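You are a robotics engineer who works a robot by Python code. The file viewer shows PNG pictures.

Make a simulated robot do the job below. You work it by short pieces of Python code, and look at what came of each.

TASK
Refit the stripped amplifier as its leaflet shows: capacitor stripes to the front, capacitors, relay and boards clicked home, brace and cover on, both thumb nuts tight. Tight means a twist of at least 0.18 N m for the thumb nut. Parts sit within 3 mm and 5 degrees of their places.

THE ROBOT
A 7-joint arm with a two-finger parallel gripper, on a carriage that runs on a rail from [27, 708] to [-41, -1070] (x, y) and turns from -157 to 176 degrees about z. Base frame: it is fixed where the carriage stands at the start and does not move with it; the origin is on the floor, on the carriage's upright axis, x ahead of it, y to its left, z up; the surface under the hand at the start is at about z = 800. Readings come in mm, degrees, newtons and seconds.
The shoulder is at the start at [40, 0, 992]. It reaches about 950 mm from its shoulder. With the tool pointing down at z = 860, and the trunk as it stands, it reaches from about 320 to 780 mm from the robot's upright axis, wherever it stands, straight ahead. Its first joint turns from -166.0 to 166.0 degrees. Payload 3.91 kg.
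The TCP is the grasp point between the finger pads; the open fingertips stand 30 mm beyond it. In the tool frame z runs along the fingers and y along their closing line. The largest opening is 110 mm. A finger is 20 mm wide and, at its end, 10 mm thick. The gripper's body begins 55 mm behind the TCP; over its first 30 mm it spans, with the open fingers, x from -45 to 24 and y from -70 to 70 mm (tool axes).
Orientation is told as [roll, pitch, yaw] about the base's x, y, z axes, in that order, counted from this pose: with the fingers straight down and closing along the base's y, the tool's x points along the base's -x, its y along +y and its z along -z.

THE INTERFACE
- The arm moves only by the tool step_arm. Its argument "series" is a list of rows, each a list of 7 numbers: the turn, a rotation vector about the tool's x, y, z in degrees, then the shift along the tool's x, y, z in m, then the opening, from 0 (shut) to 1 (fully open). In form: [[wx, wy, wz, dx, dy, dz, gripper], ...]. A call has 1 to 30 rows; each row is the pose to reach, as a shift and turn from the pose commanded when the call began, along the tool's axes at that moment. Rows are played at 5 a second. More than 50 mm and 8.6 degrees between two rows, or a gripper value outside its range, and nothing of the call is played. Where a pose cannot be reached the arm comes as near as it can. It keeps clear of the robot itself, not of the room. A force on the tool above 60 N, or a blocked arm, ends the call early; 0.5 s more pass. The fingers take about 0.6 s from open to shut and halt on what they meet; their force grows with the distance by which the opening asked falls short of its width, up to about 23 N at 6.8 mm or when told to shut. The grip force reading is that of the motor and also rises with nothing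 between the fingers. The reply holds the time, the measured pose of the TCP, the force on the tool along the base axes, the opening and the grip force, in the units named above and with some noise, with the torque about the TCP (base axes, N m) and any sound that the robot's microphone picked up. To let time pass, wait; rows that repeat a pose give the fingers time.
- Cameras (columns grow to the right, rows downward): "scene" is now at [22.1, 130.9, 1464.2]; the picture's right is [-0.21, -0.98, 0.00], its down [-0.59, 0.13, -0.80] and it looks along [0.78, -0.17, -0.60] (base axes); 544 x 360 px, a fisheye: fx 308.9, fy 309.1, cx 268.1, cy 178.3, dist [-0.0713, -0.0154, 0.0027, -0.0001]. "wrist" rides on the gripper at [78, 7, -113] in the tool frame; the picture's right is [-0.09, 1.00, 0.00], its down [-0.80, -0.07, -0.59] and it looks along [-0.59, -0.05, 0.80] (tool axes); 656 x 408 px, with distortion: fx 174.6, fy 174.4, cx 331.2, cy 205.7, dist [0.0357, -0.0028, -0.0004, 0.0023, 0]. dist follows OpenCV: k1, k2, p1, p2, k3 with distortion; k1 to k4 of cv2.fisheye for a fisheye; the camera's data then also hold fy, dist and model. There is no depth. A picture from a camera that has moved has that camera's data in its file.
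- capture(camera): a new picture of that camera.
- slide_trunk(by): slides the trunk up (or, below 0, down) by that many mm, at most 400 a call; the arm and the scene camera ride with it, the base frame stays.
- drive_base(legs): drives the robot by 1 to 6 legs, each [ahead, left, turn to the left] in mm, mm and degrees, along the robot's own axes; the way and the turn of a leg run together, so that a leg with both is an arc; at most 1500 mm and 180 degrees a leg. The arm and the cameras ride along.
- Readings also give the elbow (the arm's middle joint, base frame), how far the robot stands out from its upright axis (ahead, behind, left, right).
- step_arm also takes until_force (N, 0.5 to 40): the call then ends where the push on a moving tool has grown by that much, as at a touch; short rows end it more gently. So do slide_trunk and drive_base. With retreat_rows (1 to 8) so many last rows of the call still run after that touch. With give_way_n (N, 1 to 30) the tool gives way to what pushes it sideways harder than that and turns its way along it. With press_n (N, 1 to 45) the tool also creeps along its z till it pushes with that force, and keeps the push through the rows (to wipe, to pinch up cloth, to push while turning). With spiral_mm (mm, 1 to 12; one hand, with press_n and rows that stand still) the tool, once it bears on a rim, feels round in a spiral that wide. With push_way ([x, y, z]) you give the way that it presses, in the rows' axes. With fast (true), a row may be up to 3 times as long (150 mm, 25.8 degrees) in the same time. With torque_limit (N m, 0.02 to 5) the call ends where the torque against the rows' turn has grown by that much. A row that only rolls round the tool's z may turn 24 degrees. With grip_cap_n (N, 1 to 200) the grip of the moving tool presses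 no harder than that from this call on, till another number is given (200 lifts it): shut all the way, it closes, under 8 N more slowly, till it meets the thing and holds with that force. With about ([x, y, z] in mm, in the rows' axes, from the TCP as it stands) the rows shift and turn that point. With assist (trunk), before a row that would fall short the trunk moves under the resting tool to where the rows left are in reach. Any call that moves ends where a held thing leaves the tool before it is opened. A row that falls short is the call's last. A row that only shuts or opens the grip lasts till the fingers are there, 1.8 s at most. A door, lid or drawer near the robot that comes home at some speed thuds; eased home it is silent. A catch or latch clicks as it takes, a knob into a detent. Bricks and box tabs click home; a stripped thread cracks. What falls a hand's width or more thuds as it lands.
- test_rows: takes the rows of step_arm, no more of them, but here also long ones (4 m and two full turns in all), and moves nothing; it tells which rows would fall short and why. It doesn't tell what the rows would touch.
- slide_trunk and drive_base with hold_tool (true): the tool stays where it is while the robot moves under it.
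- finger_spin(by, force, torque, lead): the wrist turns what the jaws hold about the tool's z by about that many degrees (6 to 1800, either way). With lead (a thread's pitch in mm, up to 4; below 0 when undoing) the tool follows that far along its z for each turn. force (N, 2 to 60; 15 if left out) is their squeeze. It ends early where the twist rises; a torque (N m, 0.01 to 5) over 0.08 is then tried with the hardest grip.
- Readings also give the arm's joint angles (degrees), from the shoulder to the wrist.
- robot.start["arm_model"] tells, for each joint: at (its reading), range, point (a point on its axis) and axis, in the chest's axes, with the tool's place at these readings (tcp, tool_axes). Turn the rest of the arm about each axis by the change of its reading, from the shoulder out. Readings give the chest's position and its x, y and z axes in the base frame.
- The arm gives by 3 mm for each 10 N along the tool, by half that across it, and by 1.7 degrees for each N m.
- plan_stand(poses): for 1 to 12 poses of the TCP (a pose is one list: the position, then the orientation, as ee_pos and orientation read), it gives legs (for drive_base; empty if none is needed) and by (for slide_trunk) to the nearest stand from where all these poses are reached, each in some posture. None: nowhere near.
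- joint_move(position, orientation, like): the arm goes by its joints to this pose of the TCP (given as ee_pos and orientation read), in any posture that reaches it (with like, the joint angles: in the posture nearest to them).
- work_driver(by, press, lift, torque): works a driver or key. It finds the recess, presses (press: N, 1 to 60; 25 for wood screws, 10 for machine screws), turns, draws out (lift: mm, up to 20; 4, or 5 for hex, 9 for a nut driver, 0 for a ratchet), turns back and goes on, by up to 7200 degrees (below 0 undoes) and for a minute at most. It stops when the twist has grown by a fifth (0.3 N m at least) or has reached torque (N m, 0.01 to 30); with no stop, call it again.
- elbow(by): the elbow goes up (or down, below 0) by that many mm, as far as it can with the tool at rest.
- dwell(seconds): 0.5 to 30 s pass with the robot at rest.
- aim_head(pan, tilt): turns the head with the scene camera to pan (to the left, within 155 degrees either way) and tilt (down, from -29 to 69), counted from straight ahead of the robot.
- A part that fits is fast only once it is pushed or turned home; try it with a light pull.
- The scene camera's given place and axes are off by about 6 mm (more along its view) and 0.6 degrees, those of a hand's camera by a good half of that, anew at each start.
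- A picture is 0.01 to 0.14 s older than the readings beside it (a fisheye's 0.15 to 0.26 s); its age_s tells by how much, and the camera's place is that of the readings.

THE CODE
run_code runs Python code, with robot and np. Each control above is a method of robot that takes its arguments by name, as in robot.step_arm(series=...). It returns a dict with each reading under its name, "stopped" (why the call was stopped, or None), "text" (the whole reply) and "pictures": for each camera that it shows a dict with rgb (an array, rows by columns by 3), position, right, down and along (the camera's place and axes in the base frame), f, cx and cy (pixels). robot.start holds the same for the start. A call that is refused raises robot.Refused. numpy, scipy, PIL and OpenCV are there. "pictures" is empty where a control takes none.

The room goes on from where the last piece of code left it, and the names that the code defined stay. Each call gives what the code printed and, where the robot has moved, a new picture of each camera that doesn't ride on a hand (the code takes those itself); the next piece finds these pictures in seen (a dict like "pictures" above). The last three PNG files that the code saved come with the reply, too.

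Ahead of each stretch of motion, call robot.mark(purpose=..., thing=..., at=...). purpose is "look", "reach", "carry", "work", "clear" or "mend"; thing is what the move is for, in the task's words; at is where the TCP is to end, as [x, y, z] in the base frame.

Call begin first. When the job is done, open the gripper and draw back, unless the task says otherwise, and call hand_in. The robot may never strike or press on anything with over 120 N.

Request:
begin()

```text
The code runs in /workdir/runs/start0.
t: 0.0
ee_pos: [452.1, -196.3, 1072.4]
orientation: [0.0, 0.0, 0.0]
ft_force: [0.2, -0.9, -0.7]
torque: [0.0, 0.0, 0.01]
opening: 110.0
gripper_force: 0.0
joint angles: [9.8, 10.5, -18.2, 99.4, 3.5, 70.7, -28.8]
elbow: [141.9, -30.2, 1359.7]
trunk travel left (down, up): [-437.0, 153.0]
robot x, y, heading: [-1.3, 2.2, 0.2]
stands out: [503.0, 209.0, 923.0, 1285.0]
chest position: [-0.3, 0.7, 991.7]
chest axes: [[1.0, 0.0, 0.0], [0.0, 1.0, 0.0], [0.0, 0.0, 1.0]]
head pan, tilt: [-12.0, 37.0]
at 0 s; pictures: scene
```

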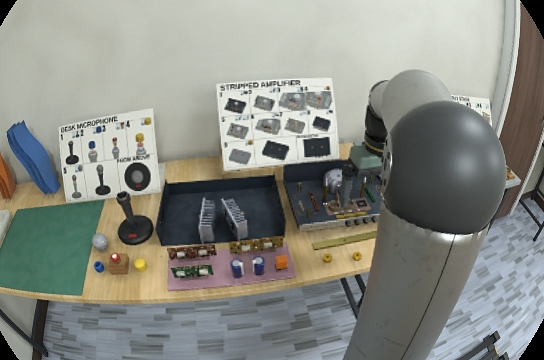

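```python
import cv2, json
from PIL import Image
print(robot.start.keys())
for k,v in robot.start.items():
    if k not in('pictures','text'): print(k, v)
s=robot.capture(camera='scene'); w=robot.capture(camera='wrist')
print(s['text']); 
for r in (s,w):
    for k,v in r['pictures'].items():
        print(k,{a:b for a,b in v.items() if a!='rgb'})
S0=s['pictures']['scene'];W0=w['pictures']['wrist']
Image.fromarray(S0['rgb']).resize((1632,1080),Image.LANCZOS).save('s.png')
Image.fromarray(W0['rgb']).resize((1312,816),Image.LANCZOS).save('w.png')
Image.fromarray(S0['rgb'][70:180,205:350]).resize((145*9,110*9),Image.LANCZOS).save('l.png')
```

```text
dict_keys(['stopped', 'text', 't', 'ee_pos', 'orientation', 'ft_force', 'torque', 'opening', 'gripper_force', 'joint angles', 'elbow', 'trunk travel left (down, up)', 'robot x, y, heading', 'stands out', 'chest position', 'chest axes', 'head pan, tilt', 'pictures', 'arm_model'])
stopped None
t 0.0
ee_pos [452.1, -196.3, 1072.4]
orientation [0.0, 0.0, 0.0]
ft_force [0.2, -0.9, -0.7]
torque [0.0, 0.0, 0.01]
opening 110.0
gripper_force 0.0
joint angles [9.8, 10.5, -18.2, 99.4, 3.5, 70.7, -28.8]
elbow [141.9, -30.2, 1359.7]
trunk travel left (down, up) [-437.0, 153.0]
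robot x, y, heading [-1.3, 2.2, 0.2]
stands out [503.0, 209.0, 923.0, 1285.0]
chest position [-0.3, 0.7, 991.7]
chest axes [[1.0, 0.0, 0.0], [0.0, 1.0, 0.0], [0.0, 0.0, 1.0]]
head pan, tilt [-12.0, 37.0]
arm_model {'at': [9.76, 10.47, -18.15, 99.4, 3.45, 70.67, -28.78], 'range': [[-164.0, 164.0], [-84.0, 118.0], [-147.0, 147.0], [2.0, 147.0], [-164.0, 164.0], [-115.0, 115.0], [-172.0, 172.0]], 'point': [[40.0, 0.0, -160.0], [40.0, 0.0, 0.0], [60.4, -3.5, 112.1], [140.9, -29.3, 367.1], [248.2, -85.6, 364.6], [450.7, -196.8, 283.6], [450.7, -196.8, 213.6]], 'axis': [[0.0, 0.0, -1.0], [0.1695, 0.9855, 0.0], [0.1791, -0.0308, 0.9833], [0.4629, 0.8846, -0.0566], [0.8272, -0.4541, -0.331], [0.4813, 0.8766, 0.0002], [0.0001, 0.0001, -1.0]], 'slides': [False, False, False, False, False, False, False], 'tcp': [450.7, -196.8, 78.6], 'tool_axes': [[-1.0, -0.0001, -0.0001], [-0.0001, 1.0, 0.0001], [0.0001, 0.0001, -1.0]]}
taken
scene {'position': array([  22.1,  130.9, 1464.2]), 'right': array([-0.2081, -0.9781,  0.    ]), 'down': array([-0.5883,  0.1252, -0.7989]), 'along': array([ 0.7814, -0.1663, -0.6014]), 'f': 308.9, 'cx': 268.1, 'cy': 178.3, 'fy': 309.1, 'dist': array([-0.0713, -0.0154,  0.0027, -0.0001]), 'model': 'fisheye', 'age_s': 0.247}
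wrist {'position': array([ 372. , -190.5, 1182.2]), 'right': array([8.85e-02, 9.96e-01, 8.00e-04]), 'down': array([ 0.8001, -0.0715,  0.5955]), 'along': array([ 0.5932, -0.0521, -0.8033]), 'f': 174.6, 'cx': 331.2, 'cy': 205.7, 'fy': 174.4, 'dist': array([ 0.0357, -0.0028, -0.0004,  0.0023,  0.    ]), 'model': 'radial', 'age_s': 0.107}
at 0 s; pictures: s.png, w.png, l.png
```

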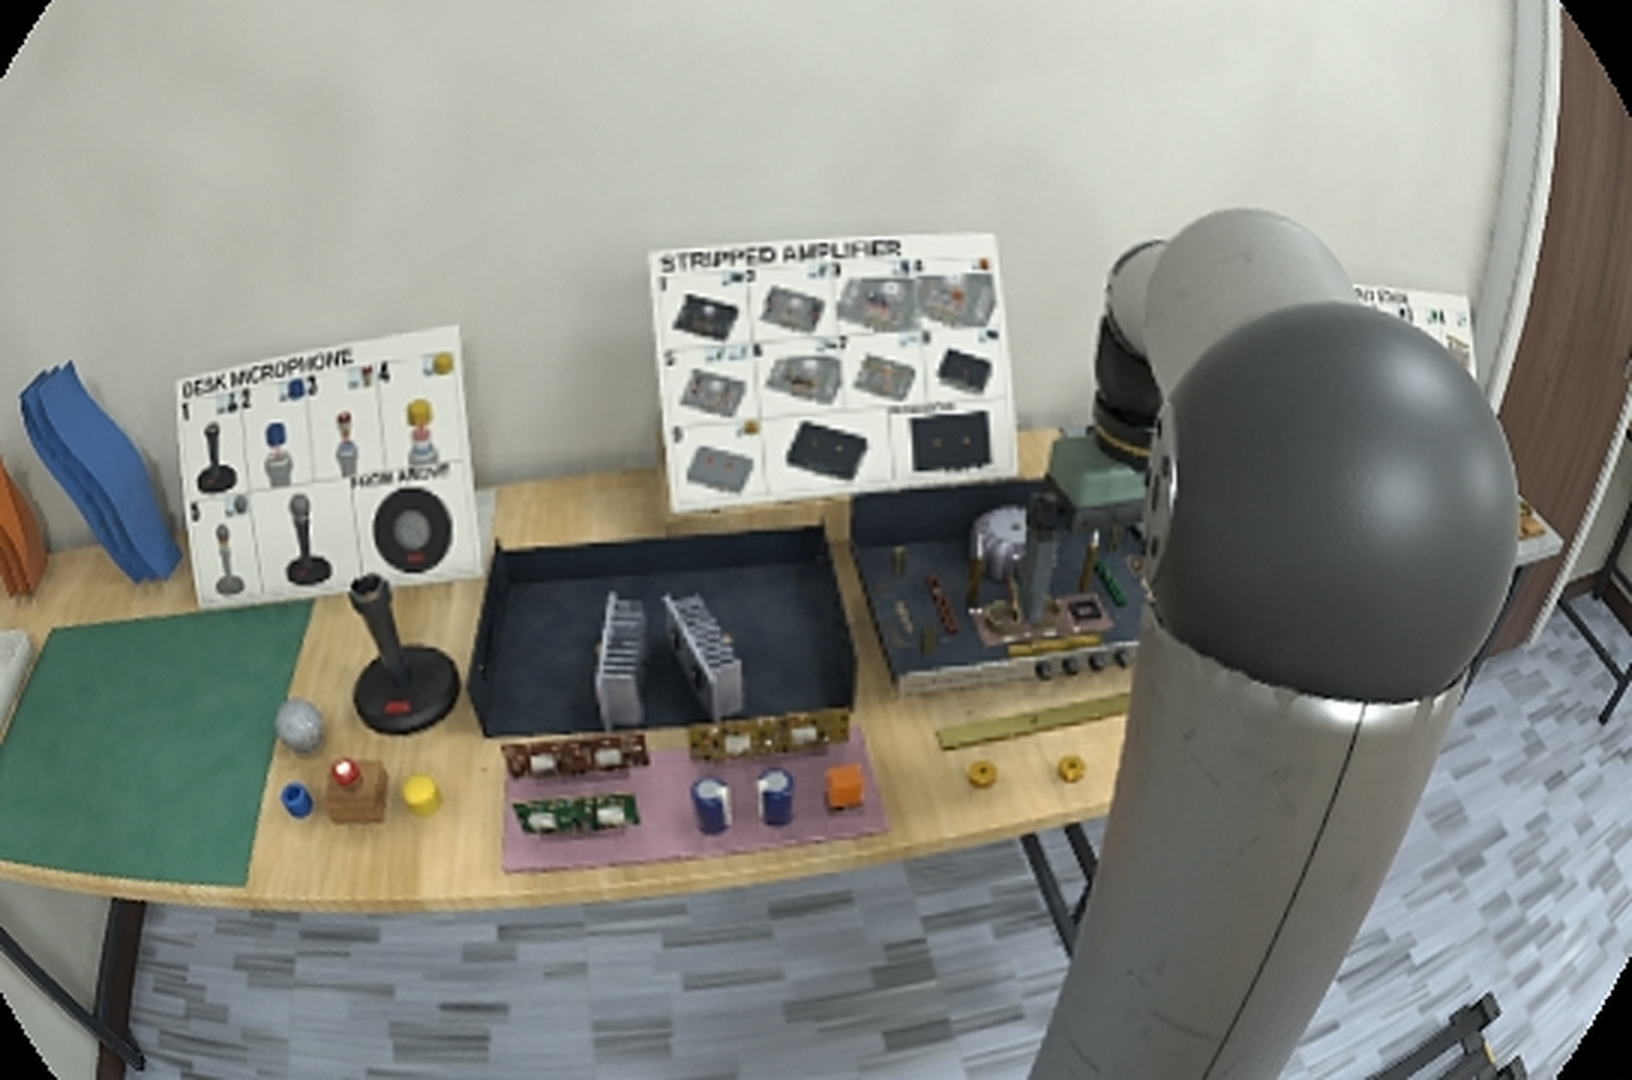

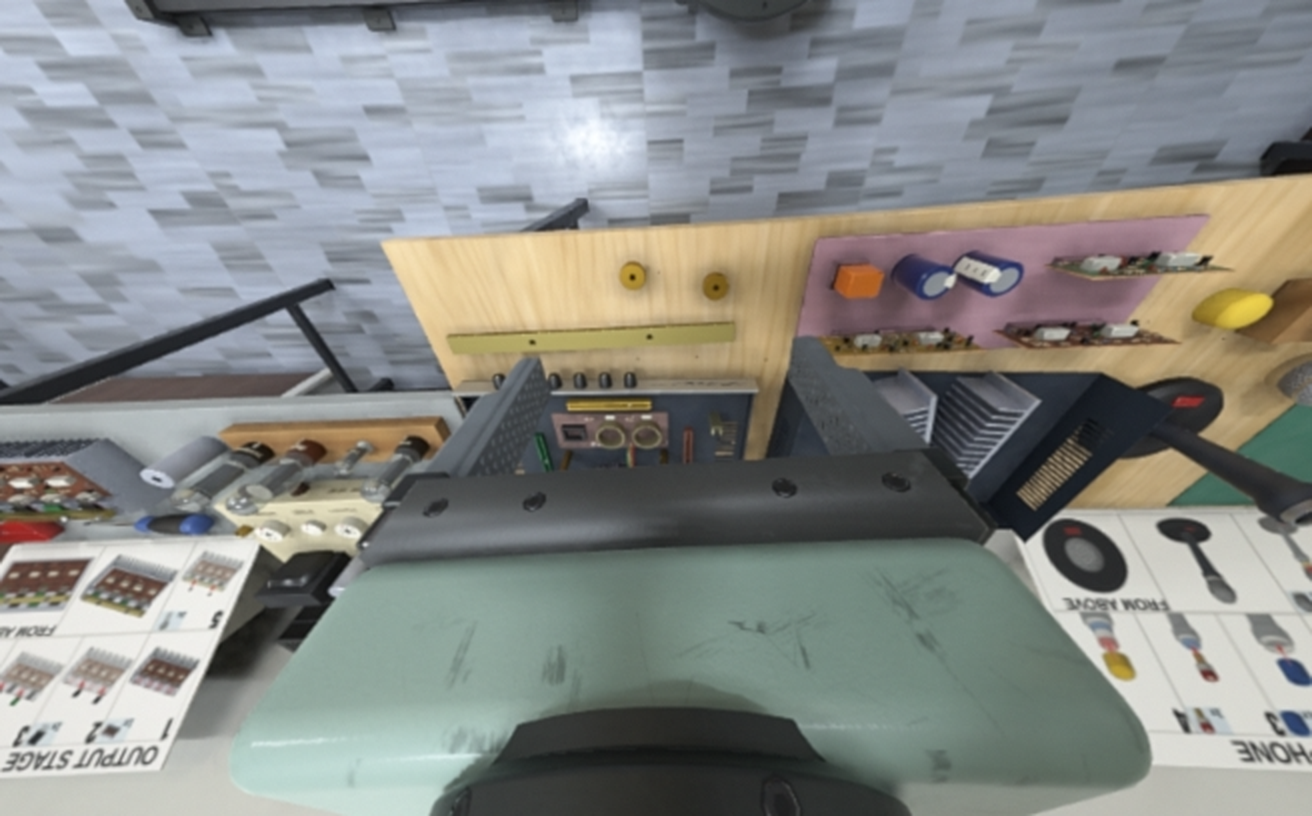

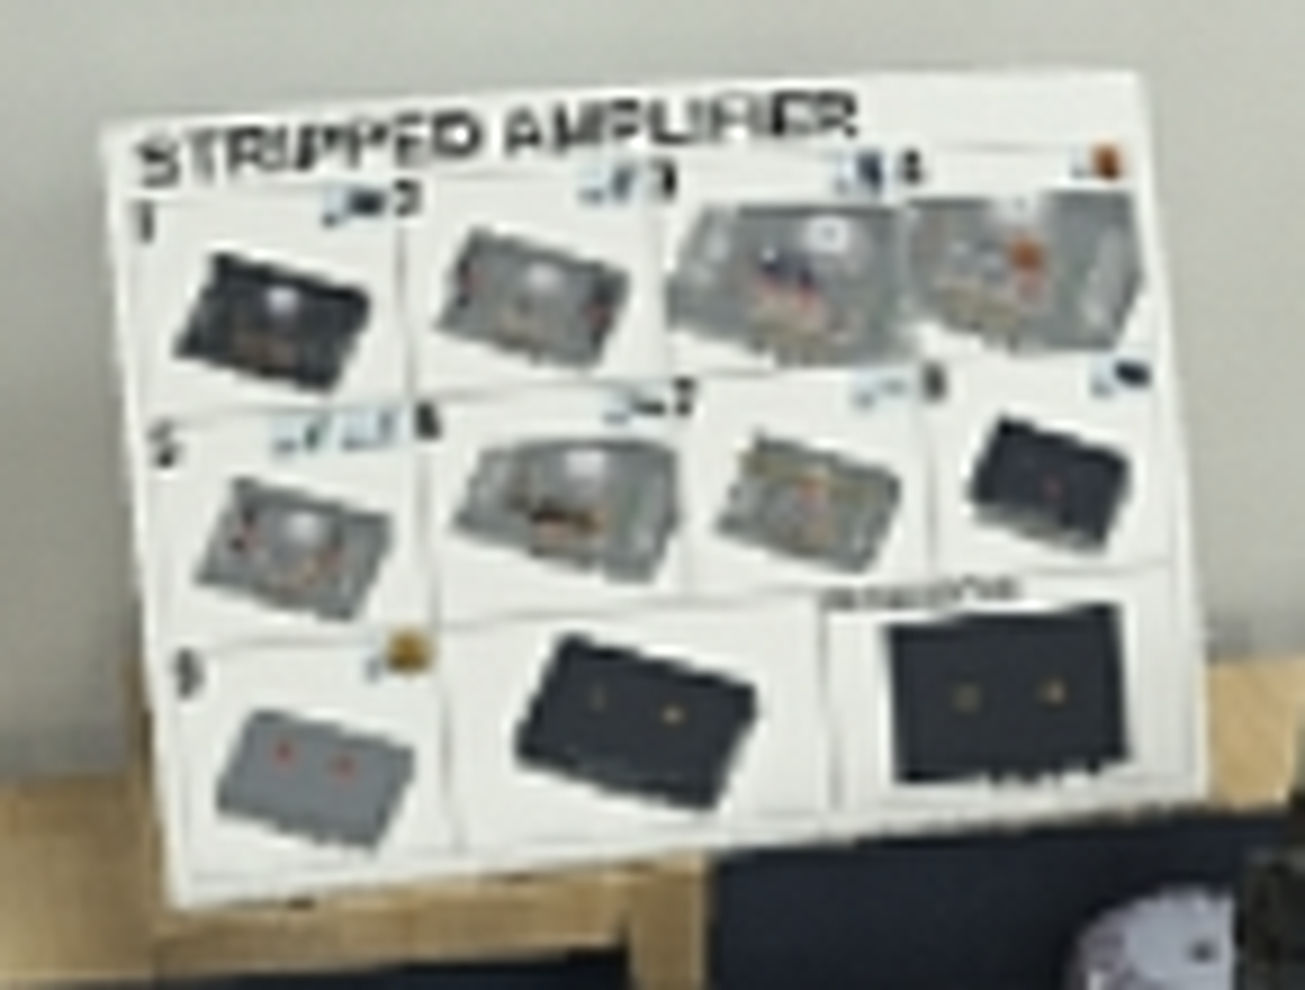

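```python
from scipy.spatial.transform import Rotation as Rot, Slerp
from PIL import ImageDraw
import pickle
np.set_printoptions(precision=2,suppress=True,linewidth=160)
def grab(cam,n=6):
    ps=[robot.capture(camera=cam)['pictures'][cam] for _ in range(n)]
    p=dict(ps[-1]); p['rgb']=np.clip(np.mean([q['rgb'].astype(float) for q in ps],0)+.5,0,255).astype(np.uint8)
    for k in('position','right','down','along'): p[k]=np.mean([q[k] for q in ps],0)
    return p
def KM(p): return np.array([[p['f'],0,p['cx']],[0,p['fy'],p['cy']],[0,0,1.]])
def RM(p):
    M=np.array([p['right'],p['down'],p['along']]).T
    u,s,vt=np.linalg.svd(M); return u@vt
def proj(p,X):
    X=np.atleast_2d(np.array(X,float)); c=(X-p['position'])@RM(p)
    if p['model']=='fisheye':
        r=np.hypot(c[:,0],c[:,1]); th=np.arctan2(r,c[:,2]); k=p['dist']
        td=th*(1+k[0]*th**2+k[1]*th**4+k[2]*th**6+k[3]*th**8); s=td/np.maximum(r,1e-9)
        return np.c_[c[:,0]*s*p['f']+p['cx'],c[:,1]*s*p['fy']+p['cy']]
    z=np.maximum(c[:,2],1e-3);x=c[:,0]/z;y=c[:,1]/z;k1,k2,p1,p2,k3=p['dist'];r2=x*x+y*y
    rad=1+k1*r2+k2*r2**2+k3*r2**3
    xd=x*rad+2*p1*x*y+p2*(r2+2*x*x); yd=y*rad+p1*(r2+2*y*y)+2*p2*x*y
    o=np.c_[xd*p['f']+p['cx'],yd*p['fy']+p['cy']]; o[r2>9]=-1000
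    return o
def ray(p,uv):
    uv=np.array(uv,float).reshape(-1,1,2)
    if p['model']=='fisheye': n=cv2.fisheye.undistortPoints(uv,KM(p),np.array(p['dist'],float))
    else: n=cv2.undistortPointsIter(uv,KM(p),np.array(p['dist'],float),None,None,(cv2.TERM_CRITERIA_COUNT|cv2.TERM_CRITERIA_EPS,100,1e-9))
    n=n.reshape(-1,2); d=np.c_[n,np.ones(len(n))]@RM(p).T
    return d/np.linalg.norm(d,axis=1)[:,None]
def onz(p,uv,z):
    d=ray(p,uv); t=(z-p['position'][2])/d[:,2]; o=p['position']+d*t[:,None]
    return o[0] if len(o)==1 else o
def tri(obs):
    A=np.zeros((3,3));b=np.zeros(3)
    for p,uv in obs:
        d=ray(p,uv)[0];M=np.eye(3)-np.outer(d,d);A+=M;b+=M@p['position']
    X=np.linalg.solve(A,b)
    return X,[np.round(proj(p,X)[0]-uv,1).tolist() for p,uv in obs]
def crop(p,box,sc,fn,pts=None,step=10):
    x0,y0,x1,y1=box
    im=Image.fromarray(p['rgb'][y0:y1,x0:x1]).resize(((x1-x0)*sc,(y1-y0)*sc),Image.BICUBIC)
    d=ImageDraw.Draw(im)
    for x in range((x0//step+1)*step,x1,step):
        X=(x-x0+.5)*sc; d.line([(X,0),(X,8)],fill='yellow'); d.text((X-8,9),str(x),fill='yellow')
    for y in range((y0//step+1)*step,y1,step):
        Y=(y-y0+.5)*sc; d.line([(0,Y),(8,Y)],fill='yellow'); d.text((10,Y-5),str(y),fill='yellow')
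    if pts is not None:
        for u,v in proj(p,pts):
            X=(u-x0+.5)*sc;Y=(v-y0+.5)*sc; d.ellipse([X-2,Y-2,X+2,Y+2],fill='red')
    im.save(fn)
def ortho(p,z,xr,yr,sc,fn,step=20,gam=1.0,pts=None):
    # top view: up=+x, left=+y
    H=int((xr[1]-xr[0])*sc);W=int((yr[1]-yr[0])*sc)
    xs=xr[1]-(np.arange(H))/sc; ys=yr[1]-(np.arange(W))/sc
    Y,X=np.meshgrid(ys,xs); uv=proj(p,np.c_[X.ravel(),Y.ravel(),np.full(X.size,z)]).astype(np.float32)
    im=cv2.remap(p['rgb'],uv[:,0].reshape(H,W),uv[:,1].reshape(H,W),cv2.INTER_CUBIC)
    im=(255*(im/255.)**gam).astype(np.uint8)
    im=Image.fromarray(im);d=ImageDraw.Draw(im)
    gx=range(int(np.ceil(xr[0]/step))*step,int(xr[1]),step);gy=range(int(np.ceil(yr[0]/step))*step,int(yr[1]),step)
    for x in gx:
        v=(xr[1]-x)*sc; d.text((2,v-5),str(x),fill='red')
        for y in gy:
            u=(yr[1]-y)*sc; d.line([(u-2,v),(u+2,v)],fill='cyan');d.line([(u,v-2),(u,v+2)],fill='cyan')
    for y in gy: d.text(((yr[1]-y)*sc-10,2),str(y),fill='red')
    if pts is not None:
        for q in pts:
            u=(yr[1]-q[1])*sc;v=(xr[1]-q[0])*sc;d.ellipse([u-2,v-2,u+2,v+2],fill='red')
    im.save(fn); return im
S0=grab('scene',12);W0=grab('wrist',12)
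crop(S0,(145,160,305,300),9,'a.png');crop(S0,(275,145,395,275),10,'b.png')
crop(W0,(210,110,400,240),8,'c.png')
```

```text
at 0 s; pictures: a.png, b.png, c.png
```

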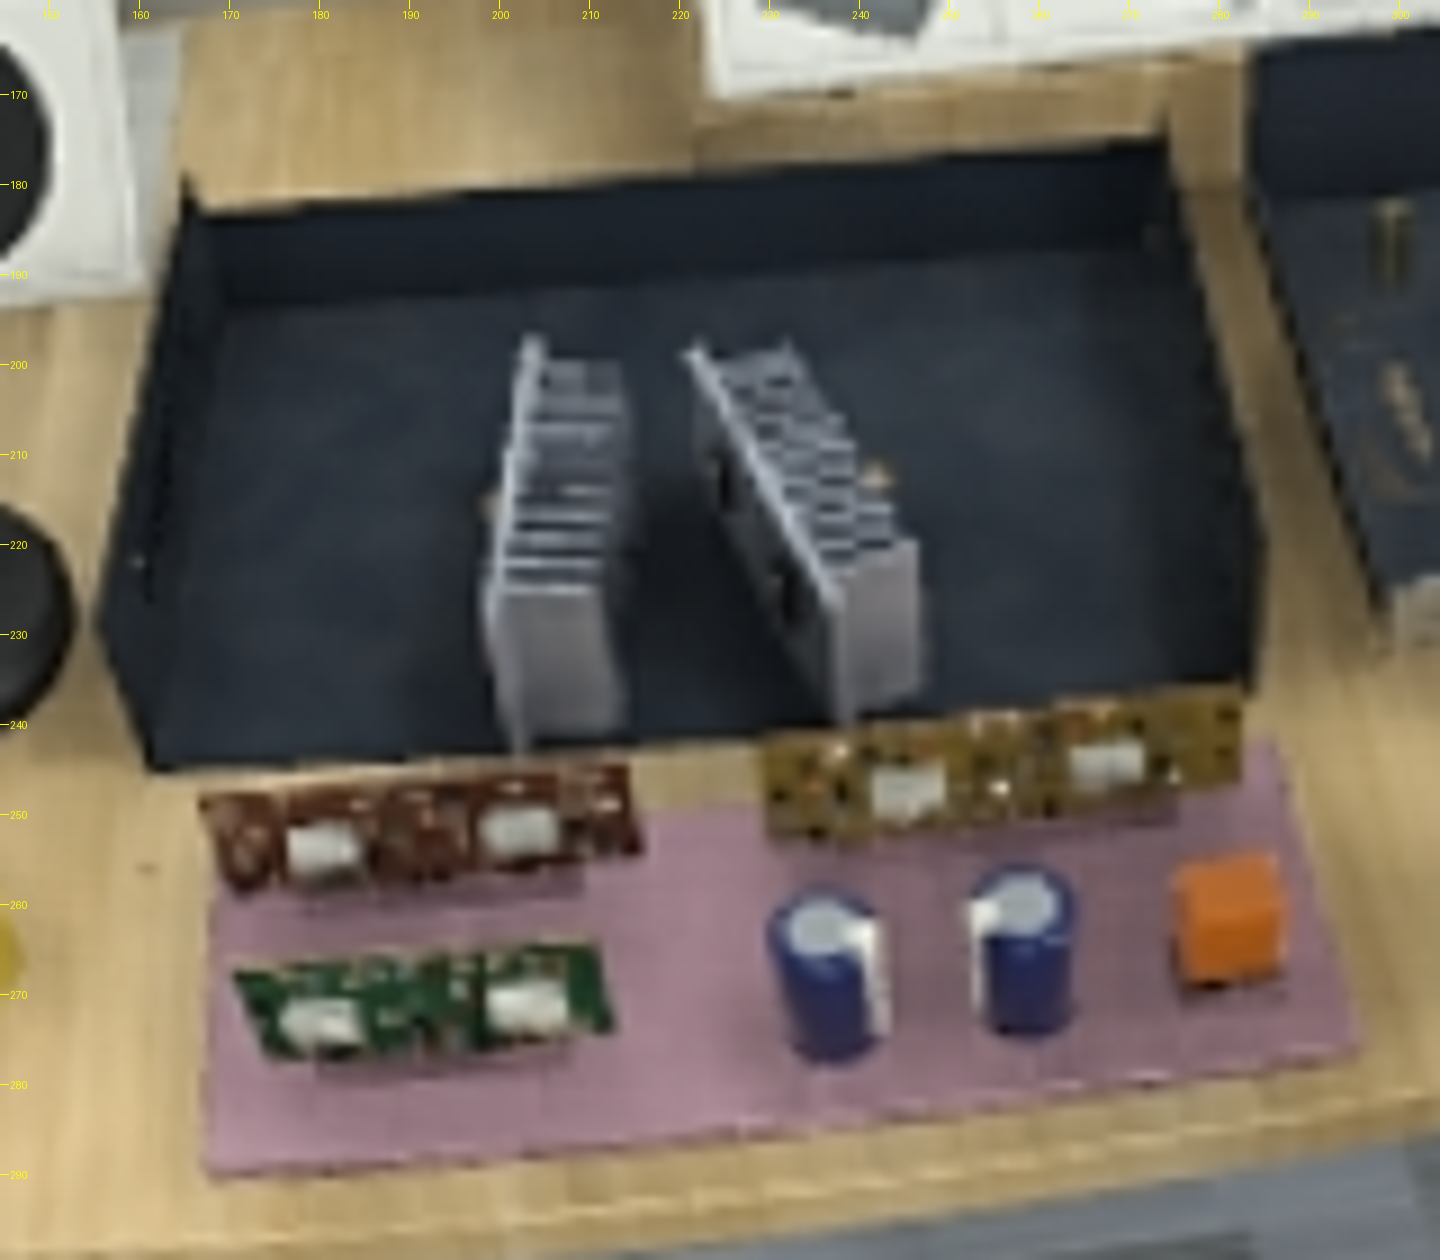

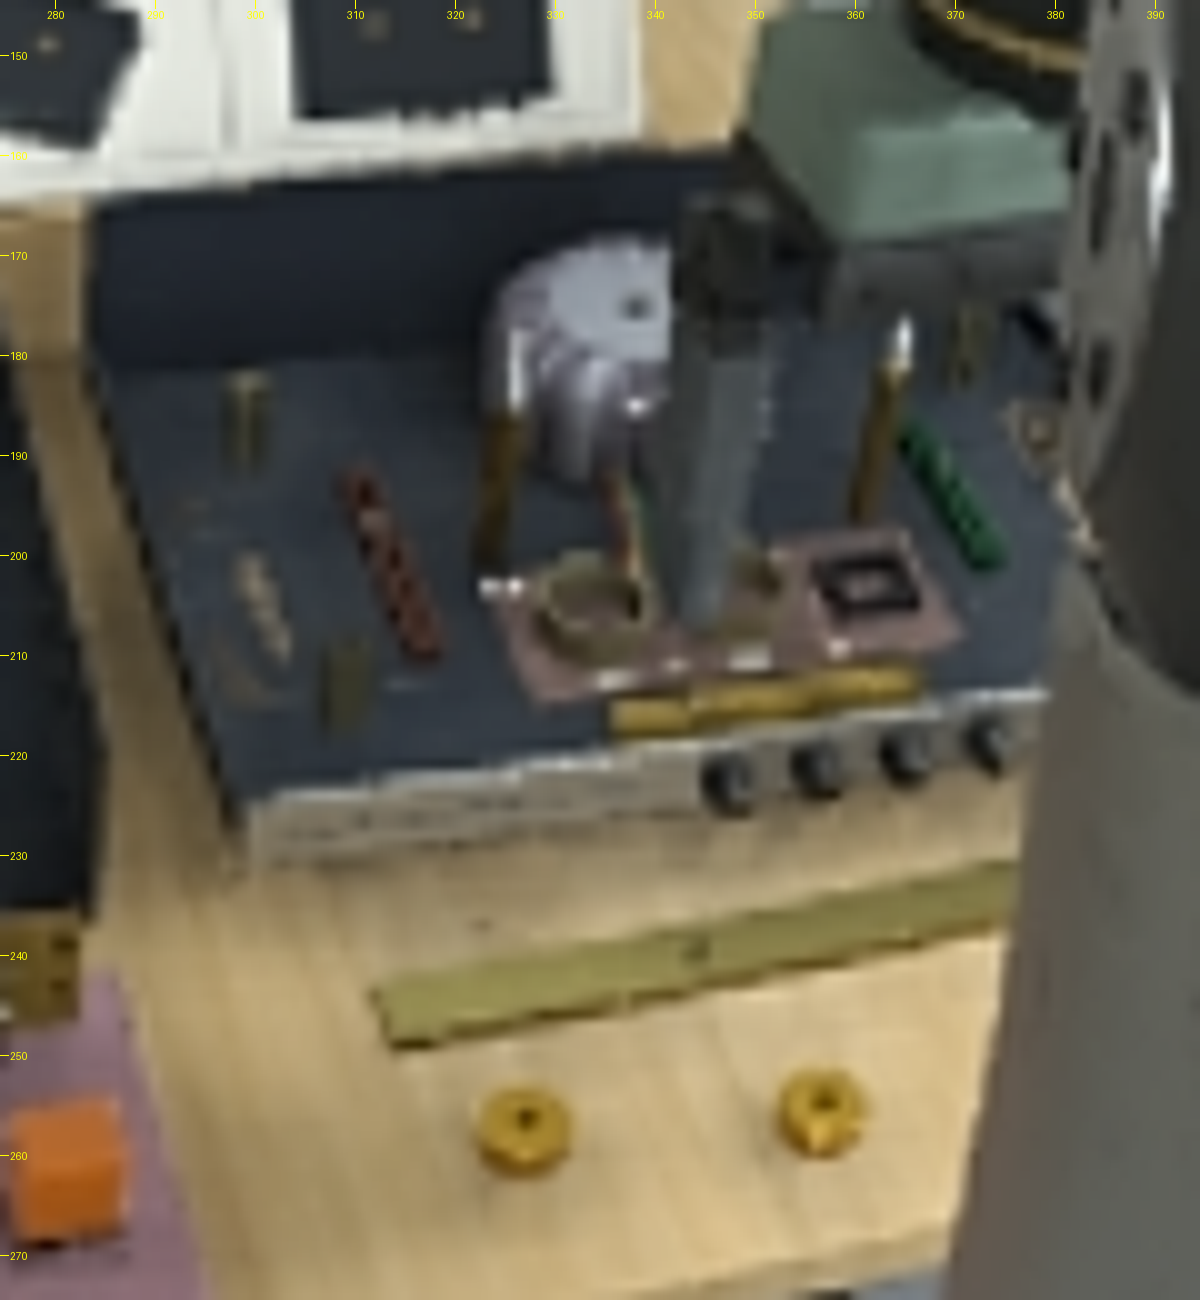

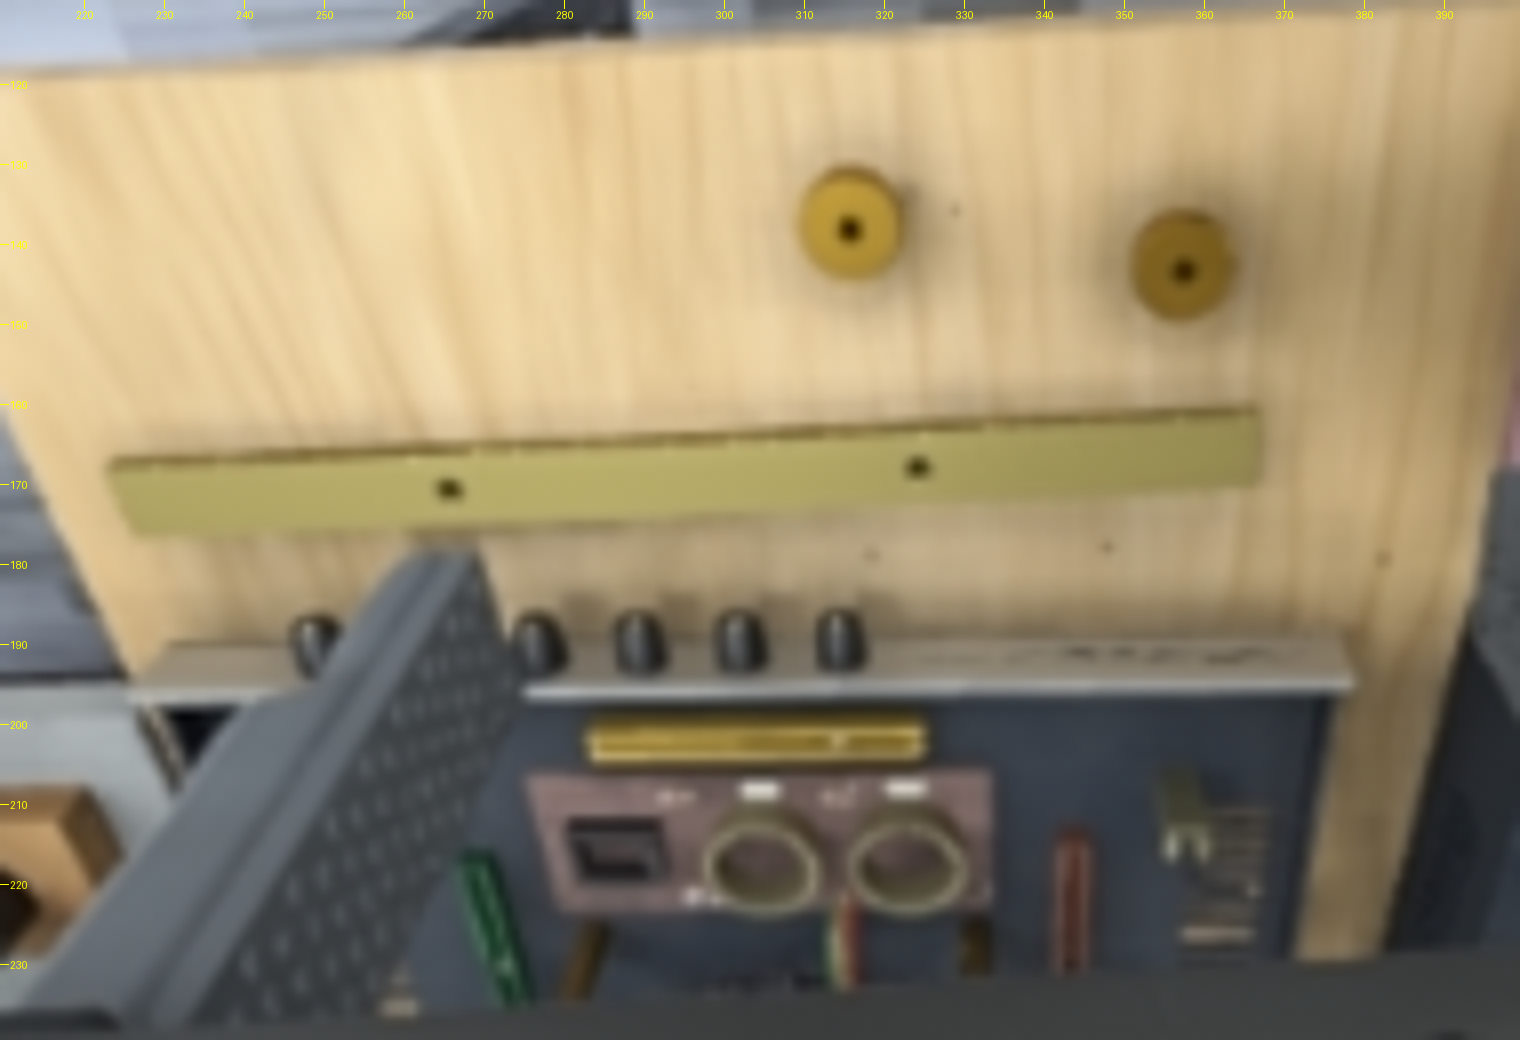

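```python
print('nutL',tri([(S0,(327.3,256.2)),(W0,(357.6,143.2))]))
print('nutR',tri([(S0,(357,254.6)),(W0,(315.8,138))]))
print('brace holeL',tri([(S0,(344.2,239.4)),(W0,(324.2,167.9))]))
print('spot',tri([(S0,(322.8,237)),(W0,(347.9,177.9))]))
print('panel corner',tri([(S0,(299.5,224.3)),(W0,(378.3,194.8))]))
print('white mark',tri([(S0,(335.8,212.4)),(W0,(322.7,208))]))
ortho(S0,800,(300,950),(-500,450),1.5,'a.png',50,0.8)
ortho(W0,800,(300,700),(-500,450),1.6,'b.png',50,0.8)
for uv in [(216,83),(332,78),(339,159),(223.5,170.5)]:
    d=ray(S0,uv)[0]
    print(uv,[ (S0['position']+d*(x-22)/d[0]).round() for x in (740,780,820,860)])
```

```text
nutL (array([ 497.65, -141.16,  798.3 ]), [[1.3, 1.1], [1.4, 1.8]])
nutR (array([ 478.99, -227.81,  799.32]), [[1.9, 0.9], [2.3, 2.0]])
brace holeL (array([ 555.31, -219.83,  783.57]), [[1.5, 1.2], [1.6, 1.8]])
spot (array([ 593.77, -163.54,  769.92]), [[0.8, 1.0], [0.8, 1.3]])
panel corner (array([623.57, -92.94, 813.83]), [[0.4, 0.7], [0.4, 0.9]])
white mark (array([ 685.5 , -241.56,  772.16]), [[0.7, 1.0], [0.6, 1.2]])
(216, 83) [array([ 740.,  107., 1221.]), array([ 780.,  106., 1208.]), array([ 820.,  105., 1194.]), array([ 860.,  103., 1180.])]
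(332, 78) [array([ 740., -194., 1216.]), array([ 780., -212., 1202.]), array([ 820., -230., 1188.]), array([ 860., -249., 1174.])]
(339, 159) [array([ 740., -246.,  951.]), array([ 780., -267.,  922.]), array([ 820., -288.,  894.]), array([ 860., -309.,  865.])]
(223.5, 170.5) [array([740., 107., 960.]), array([780., 106., 931.]), array([820., 105., 903.]), array([860., 104., 875.])]
at 0 s; pictures: a.png, b.png
```

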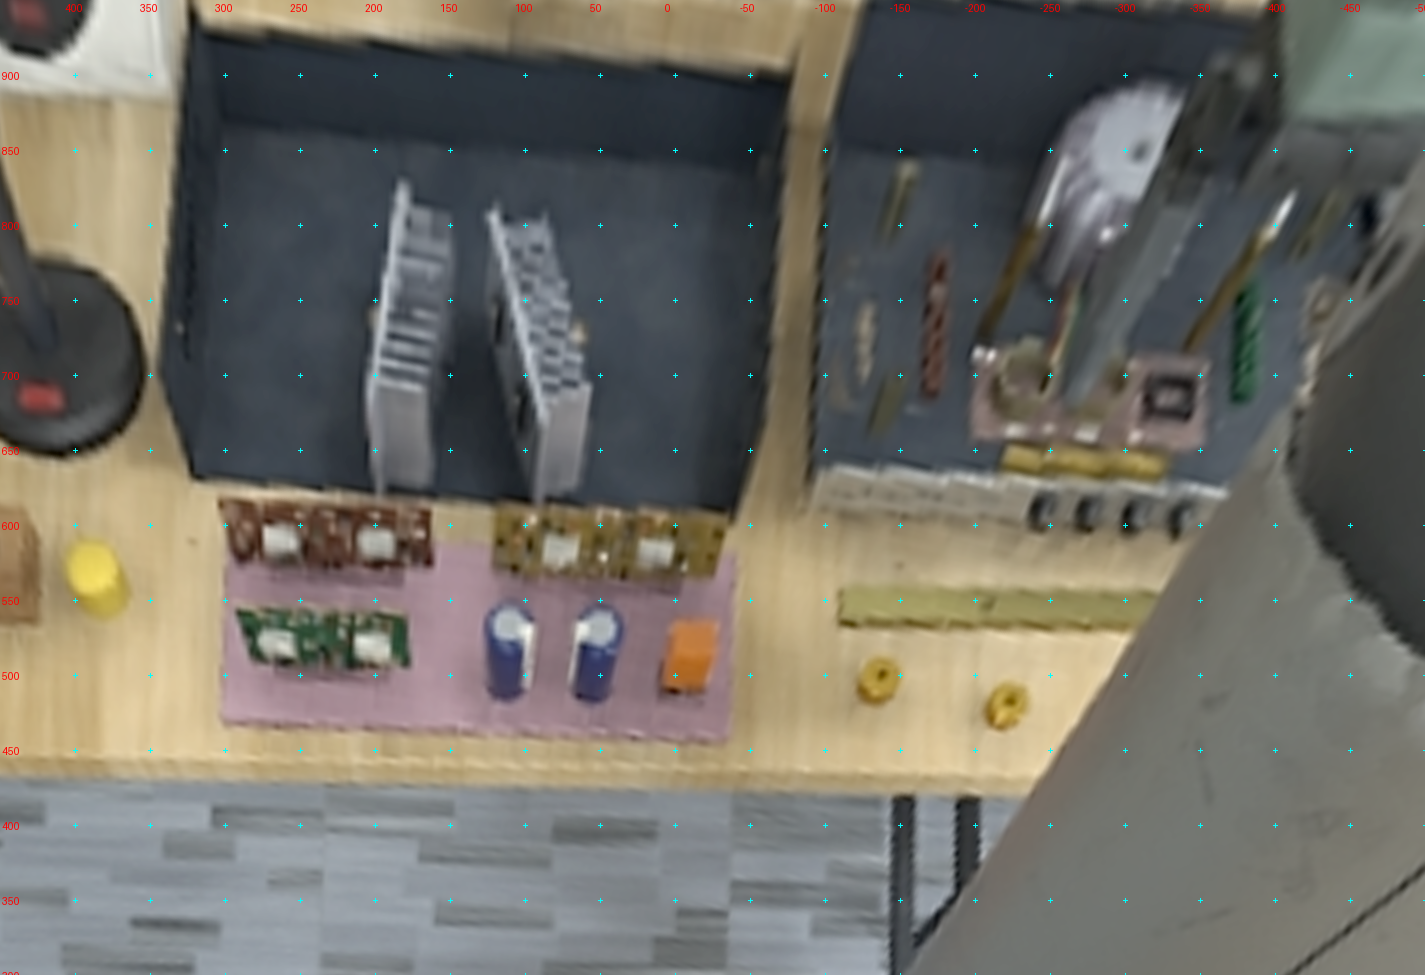

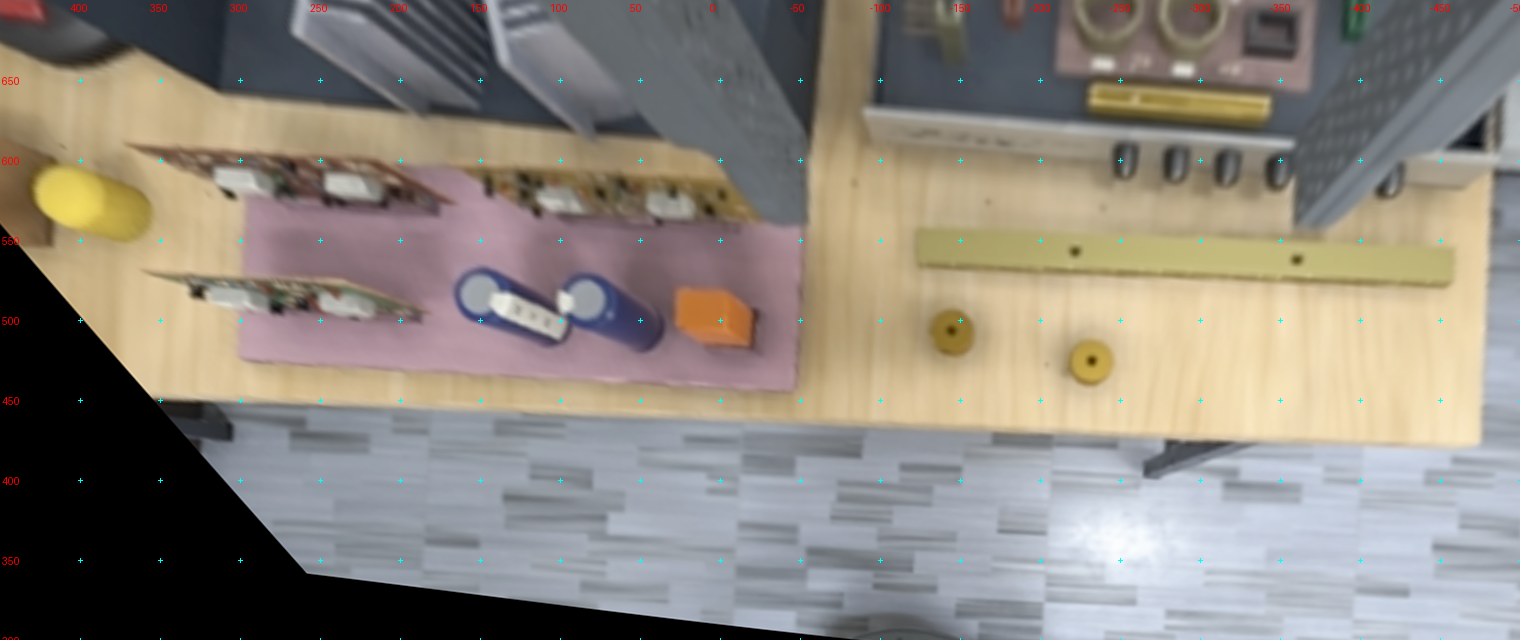

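```python
for i in range(4):
    r=robot.capture(camera='wrist'); p=r['pictures']['wrist']; print([k for k in r], p['position'],np.round(p['along'],4).tolist())
R0=np.diag([-1.,1,-1])
def o2R(o): return Rot.from_euler('xyz',o,degrees=True).as_matrix()@R0
def R2o(R): return Rot.from_matrix(R@R0.T).as_euler('xyz',degrees=True)
def Rz(a): return Rot.from_euler('z',a,degrees=True).as_matrix()
def Ry(a): return Rot.from_euler('y',a,degrees=True).as_matrix()
def Rx(a): return Rot.from_euler('x',a,degrees=True).as_matrix()
class St: pass
st=St(); st.p=np.array(robot.start['ee_pos']); st.R=o2R(robot.start['orientation']); st.g=1.0; st.last=robot.start
def mkrows(wps,v=40,w=7.5,p0=None,Ra=None,g0=None,smooth=True):
    # wps: list of (pos,R,g_mm or None)
    p0=st.p if p0 is None else p0; Ra=st.R if Ra is None else Ra; g=st.g if g0 is None else g0
    P=[];Q=[];G=[];p=p0;R=Ra
    for wp in wps:
        q=np.array(wp[0],float);S=R if wp[1] is None else wp[1];h=g if len(wp)<3 or wp[2] is None else wp[2]/110
        vv=wp[3] if len(wp)>3 else v
        rv=Rot.from_matrix(R.T@S).as_rotvec()
        n=max(1,int(np.ceil(max(np.linalg.norm(q-p)/vv,np.degrees(np.linalg.norm(rv))/w))))
        for i in range(1,n+1):
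            t=i/n;P.append(p+(q-p)*t);Q.append(R@Rot.from_rotvec(rv*t).as_matrix());G.append(g+(h-g)*t)
        p,R,g=q,S,h
    return P,Q,G
def torows(P,Q,G,p0,Ra):
    return [[*map(float,np.degrees(Rot.from_matrix(Ra.T@R).as_rotvec())),*map(float,Ra.T@(p-p0)/1000),float(np.clip(g,0,1))] for p,R,g in zip(P,Q,G)]
def show(r):
    print('t',r['t'],'pos',r['ee_pos'],'ori',r['orientation'],'F',r['ft_force'],'T',r['torque'],'open',r['opening'],'gf',r['gripper_force'],'J',r['joint angles'],'stop',r['stopped'])
    known=('t:','ee_pos','orientation','ft_force','torque','opening','gripper_force','joint angles','elbow','trunk travel','robot x','stands out','chest','head pan')
    ex=[l for l in r['text'].split('\n') if l and not l.startswith(known)]
    if ex: print('   >>',' | '.join(ex))
def sync(r=None):
    r=r or st.last; st.last=r; st.p=np.array(r['ee_pos']); st.R=o2R(r['orientation'])
def go(wps,v=40,w=7.5,quiet=False,**kw):
    P,Q,G=mkrows(wps,v,w)
    n=len(P);k=int(np.ceil(n/30));m=int(np.ceil(n/k))
    for i in range(0,n,m):
        r=robot.step_arm(series=torows(P[i:i+m],Q[i:i+m],G[i:i+m],st.p,st.R),**kw); st.last=r
        j=min(n,i+m)-1; st.p,st.R,st.g=P[j],Q[j],G[j]
        if not quiet or r['stopped']: show(r)
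        if r['stopped']: sync(r); break
    return r
def test(wps):
    P=[np.array(w[0],float) for w in wps];Q=[w[1] for w in wps]
    r=robot.test_rows(series=torows(P,Q,[st.g]*len(P),st.p,st.R)); print(r['text']); return r
PICS={'S0':S0,'W0':W0}; W0['ee']=(st.p.copy(),st.R.copy())
def snap(name,cam='wrist',n=8):
    p=grab(cam,n); p['ee']=(np.array(st.last['ee_pos']),o2R(st.last['orientation'])); p['open']=st.last['opening']; PICS[name]=p; return p
def full(p,fn,sc=2,gam=1.0,rot=False):
    im=Image.fromarray((255*(p['rgb']/255.)**gam).astype(np.uint8)); im=im.resize((im.width*sc,im.height*sc),Image.BICUBIC)
    (im.rotate(180) if rot else im).save(fn)
test([([780,-90,1080],Ry(-60)@R0)])
test([([700,-270,960],R0)])
test([([740,-420,860],R0)])
test([([740,190,860],R0)])
print(robot.plan_stand(poses=[[740,-420,860,0,0,0],[740,190,860,0,0,0],[490,50,830,0,0,90]])['text'])
crop(S0,(205,70,350,185),9,'l.png')
crop(W0,(390,90,656,290),6,'c.png')
```

```text
['stopped', 'text', 'taken', 'pictures'] [ 372.  -190.5 1182.2] [0.5932, -0.0521, -0.8033]
['stopped', 'text', 'taken', 'pictures'] [ 372.  -190.5 1182.2] [0.5932, -0.0521, -0.8033]
['stopped', 'text', 'taken', 'pictures'] [ 372.  -190.5 1182.2] [0.5932, -0.0521, -0.8033]
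['stopped', 'text', 'taken', 'pictures'] [ 372.  -190.5 1182.2] [0.5932, -0.0521, -0.8033]
every row is in reach
every row is in reach
would fall short: row 1 (row 1: the arm is stretched; short by 93.0 mm and 0.0 degrees; no clear posture reaches the last pose from here; with assist the robot looks for a place from which the rows are in reach)
every row is in reach
legs: None
by: None
at 0 s; pictures: scene, l.png, c.png
```

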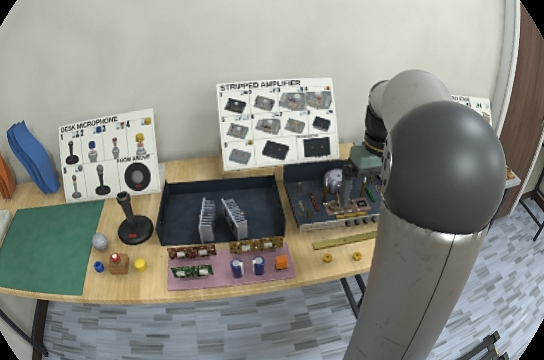

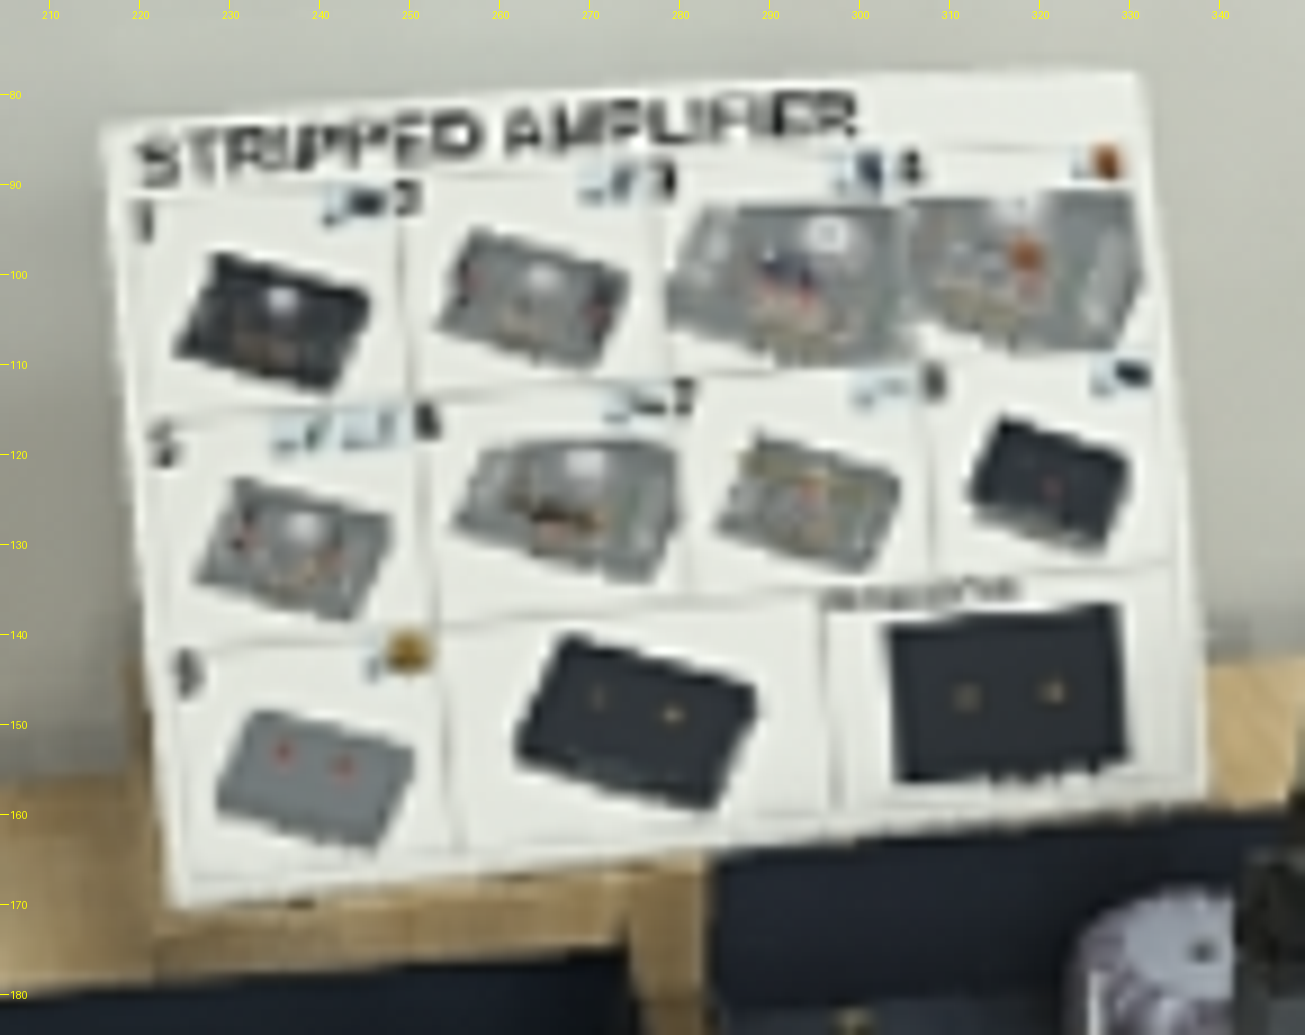

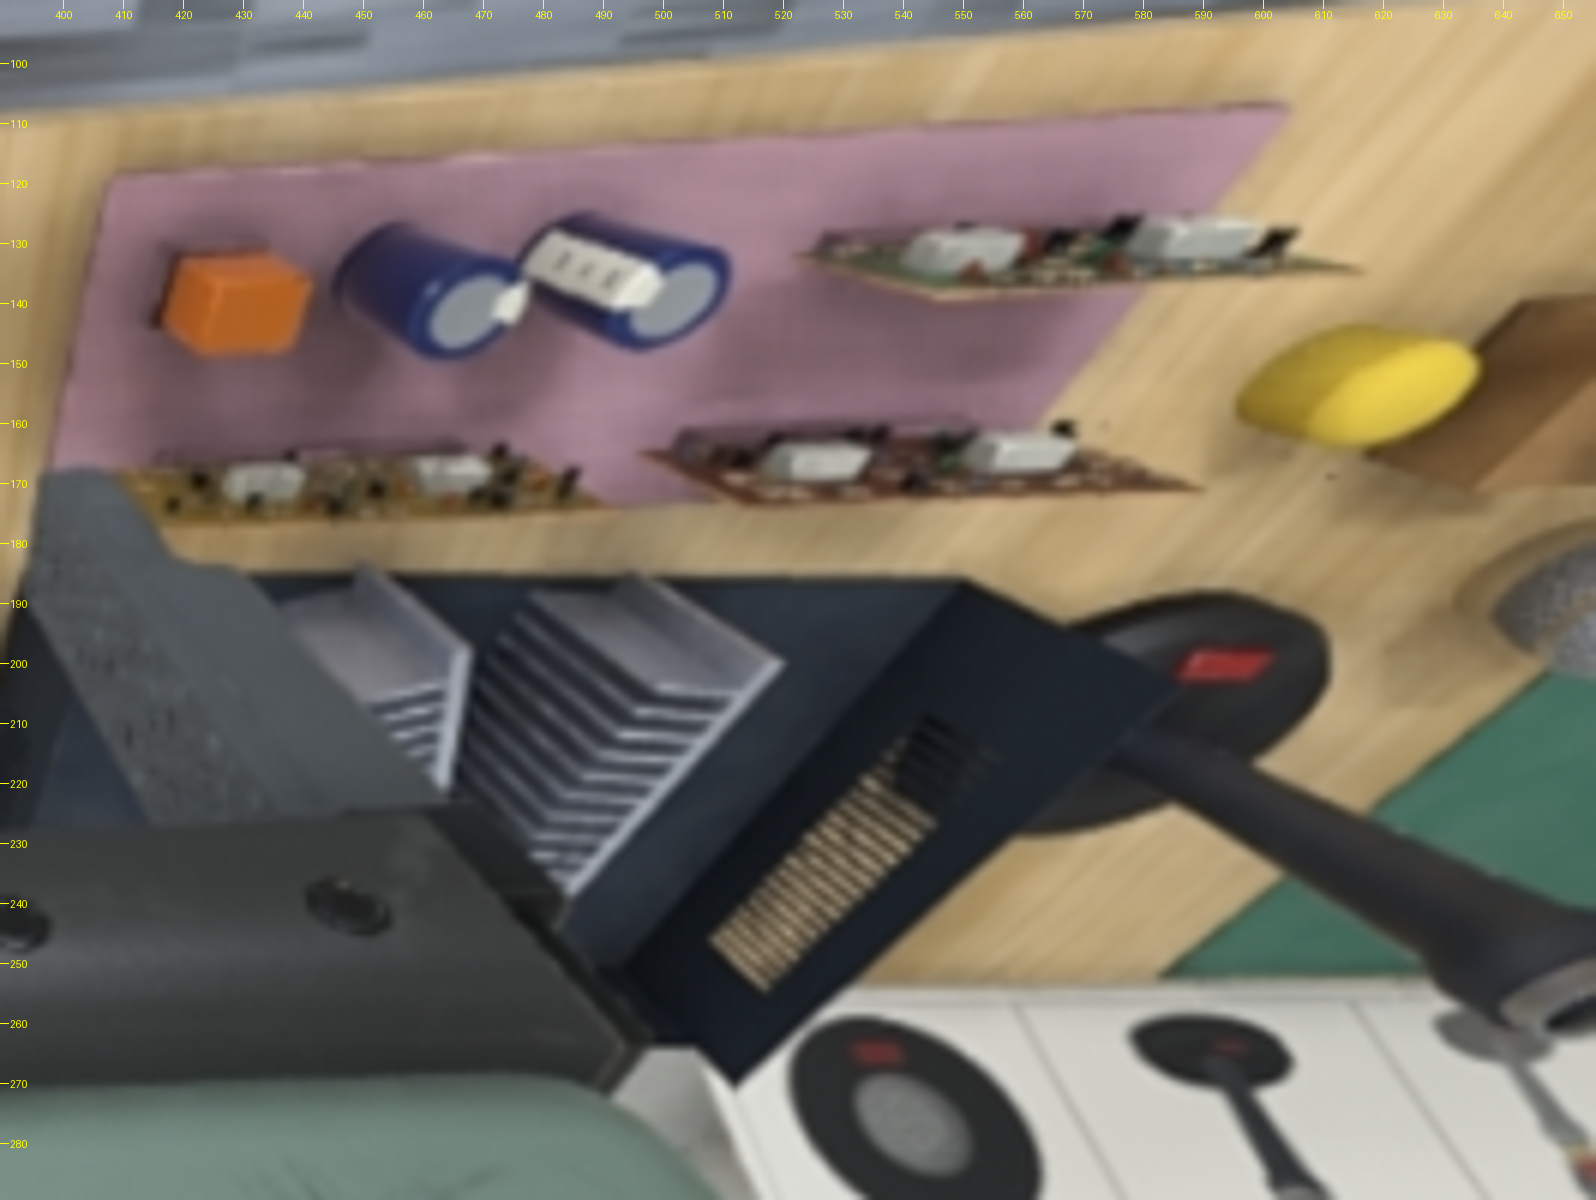

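```python
robot.mark(purpose='look',thing='chassis and leaflet',at=[700,-250,1000])
r=go([([700,-250,1000],Ry(-25)@R0,110)])
W1=snap('W1');S1=snap('S1','scene')
full(W1,'w.png',2,0.8,True)
crop(W1,(200,90,470,250),6,'c.png')
```

```text
t 1.9 pos [697.0, -250.0, 998.3] ori [0.1, -24.8, 0.1] F [-0.3, 0.4, 0.7] T [-0.02, -0.01, 0.0] open 110.0 gf 0.0 J [17.7, 39.9, -10.4, 68.9, 21.9, 50.7, -35.3] stop None
   >> joints allow a turn about the tool's z of: [220.0, -170.0]
at 2 s; pictures: scene, w.png, c.png
```

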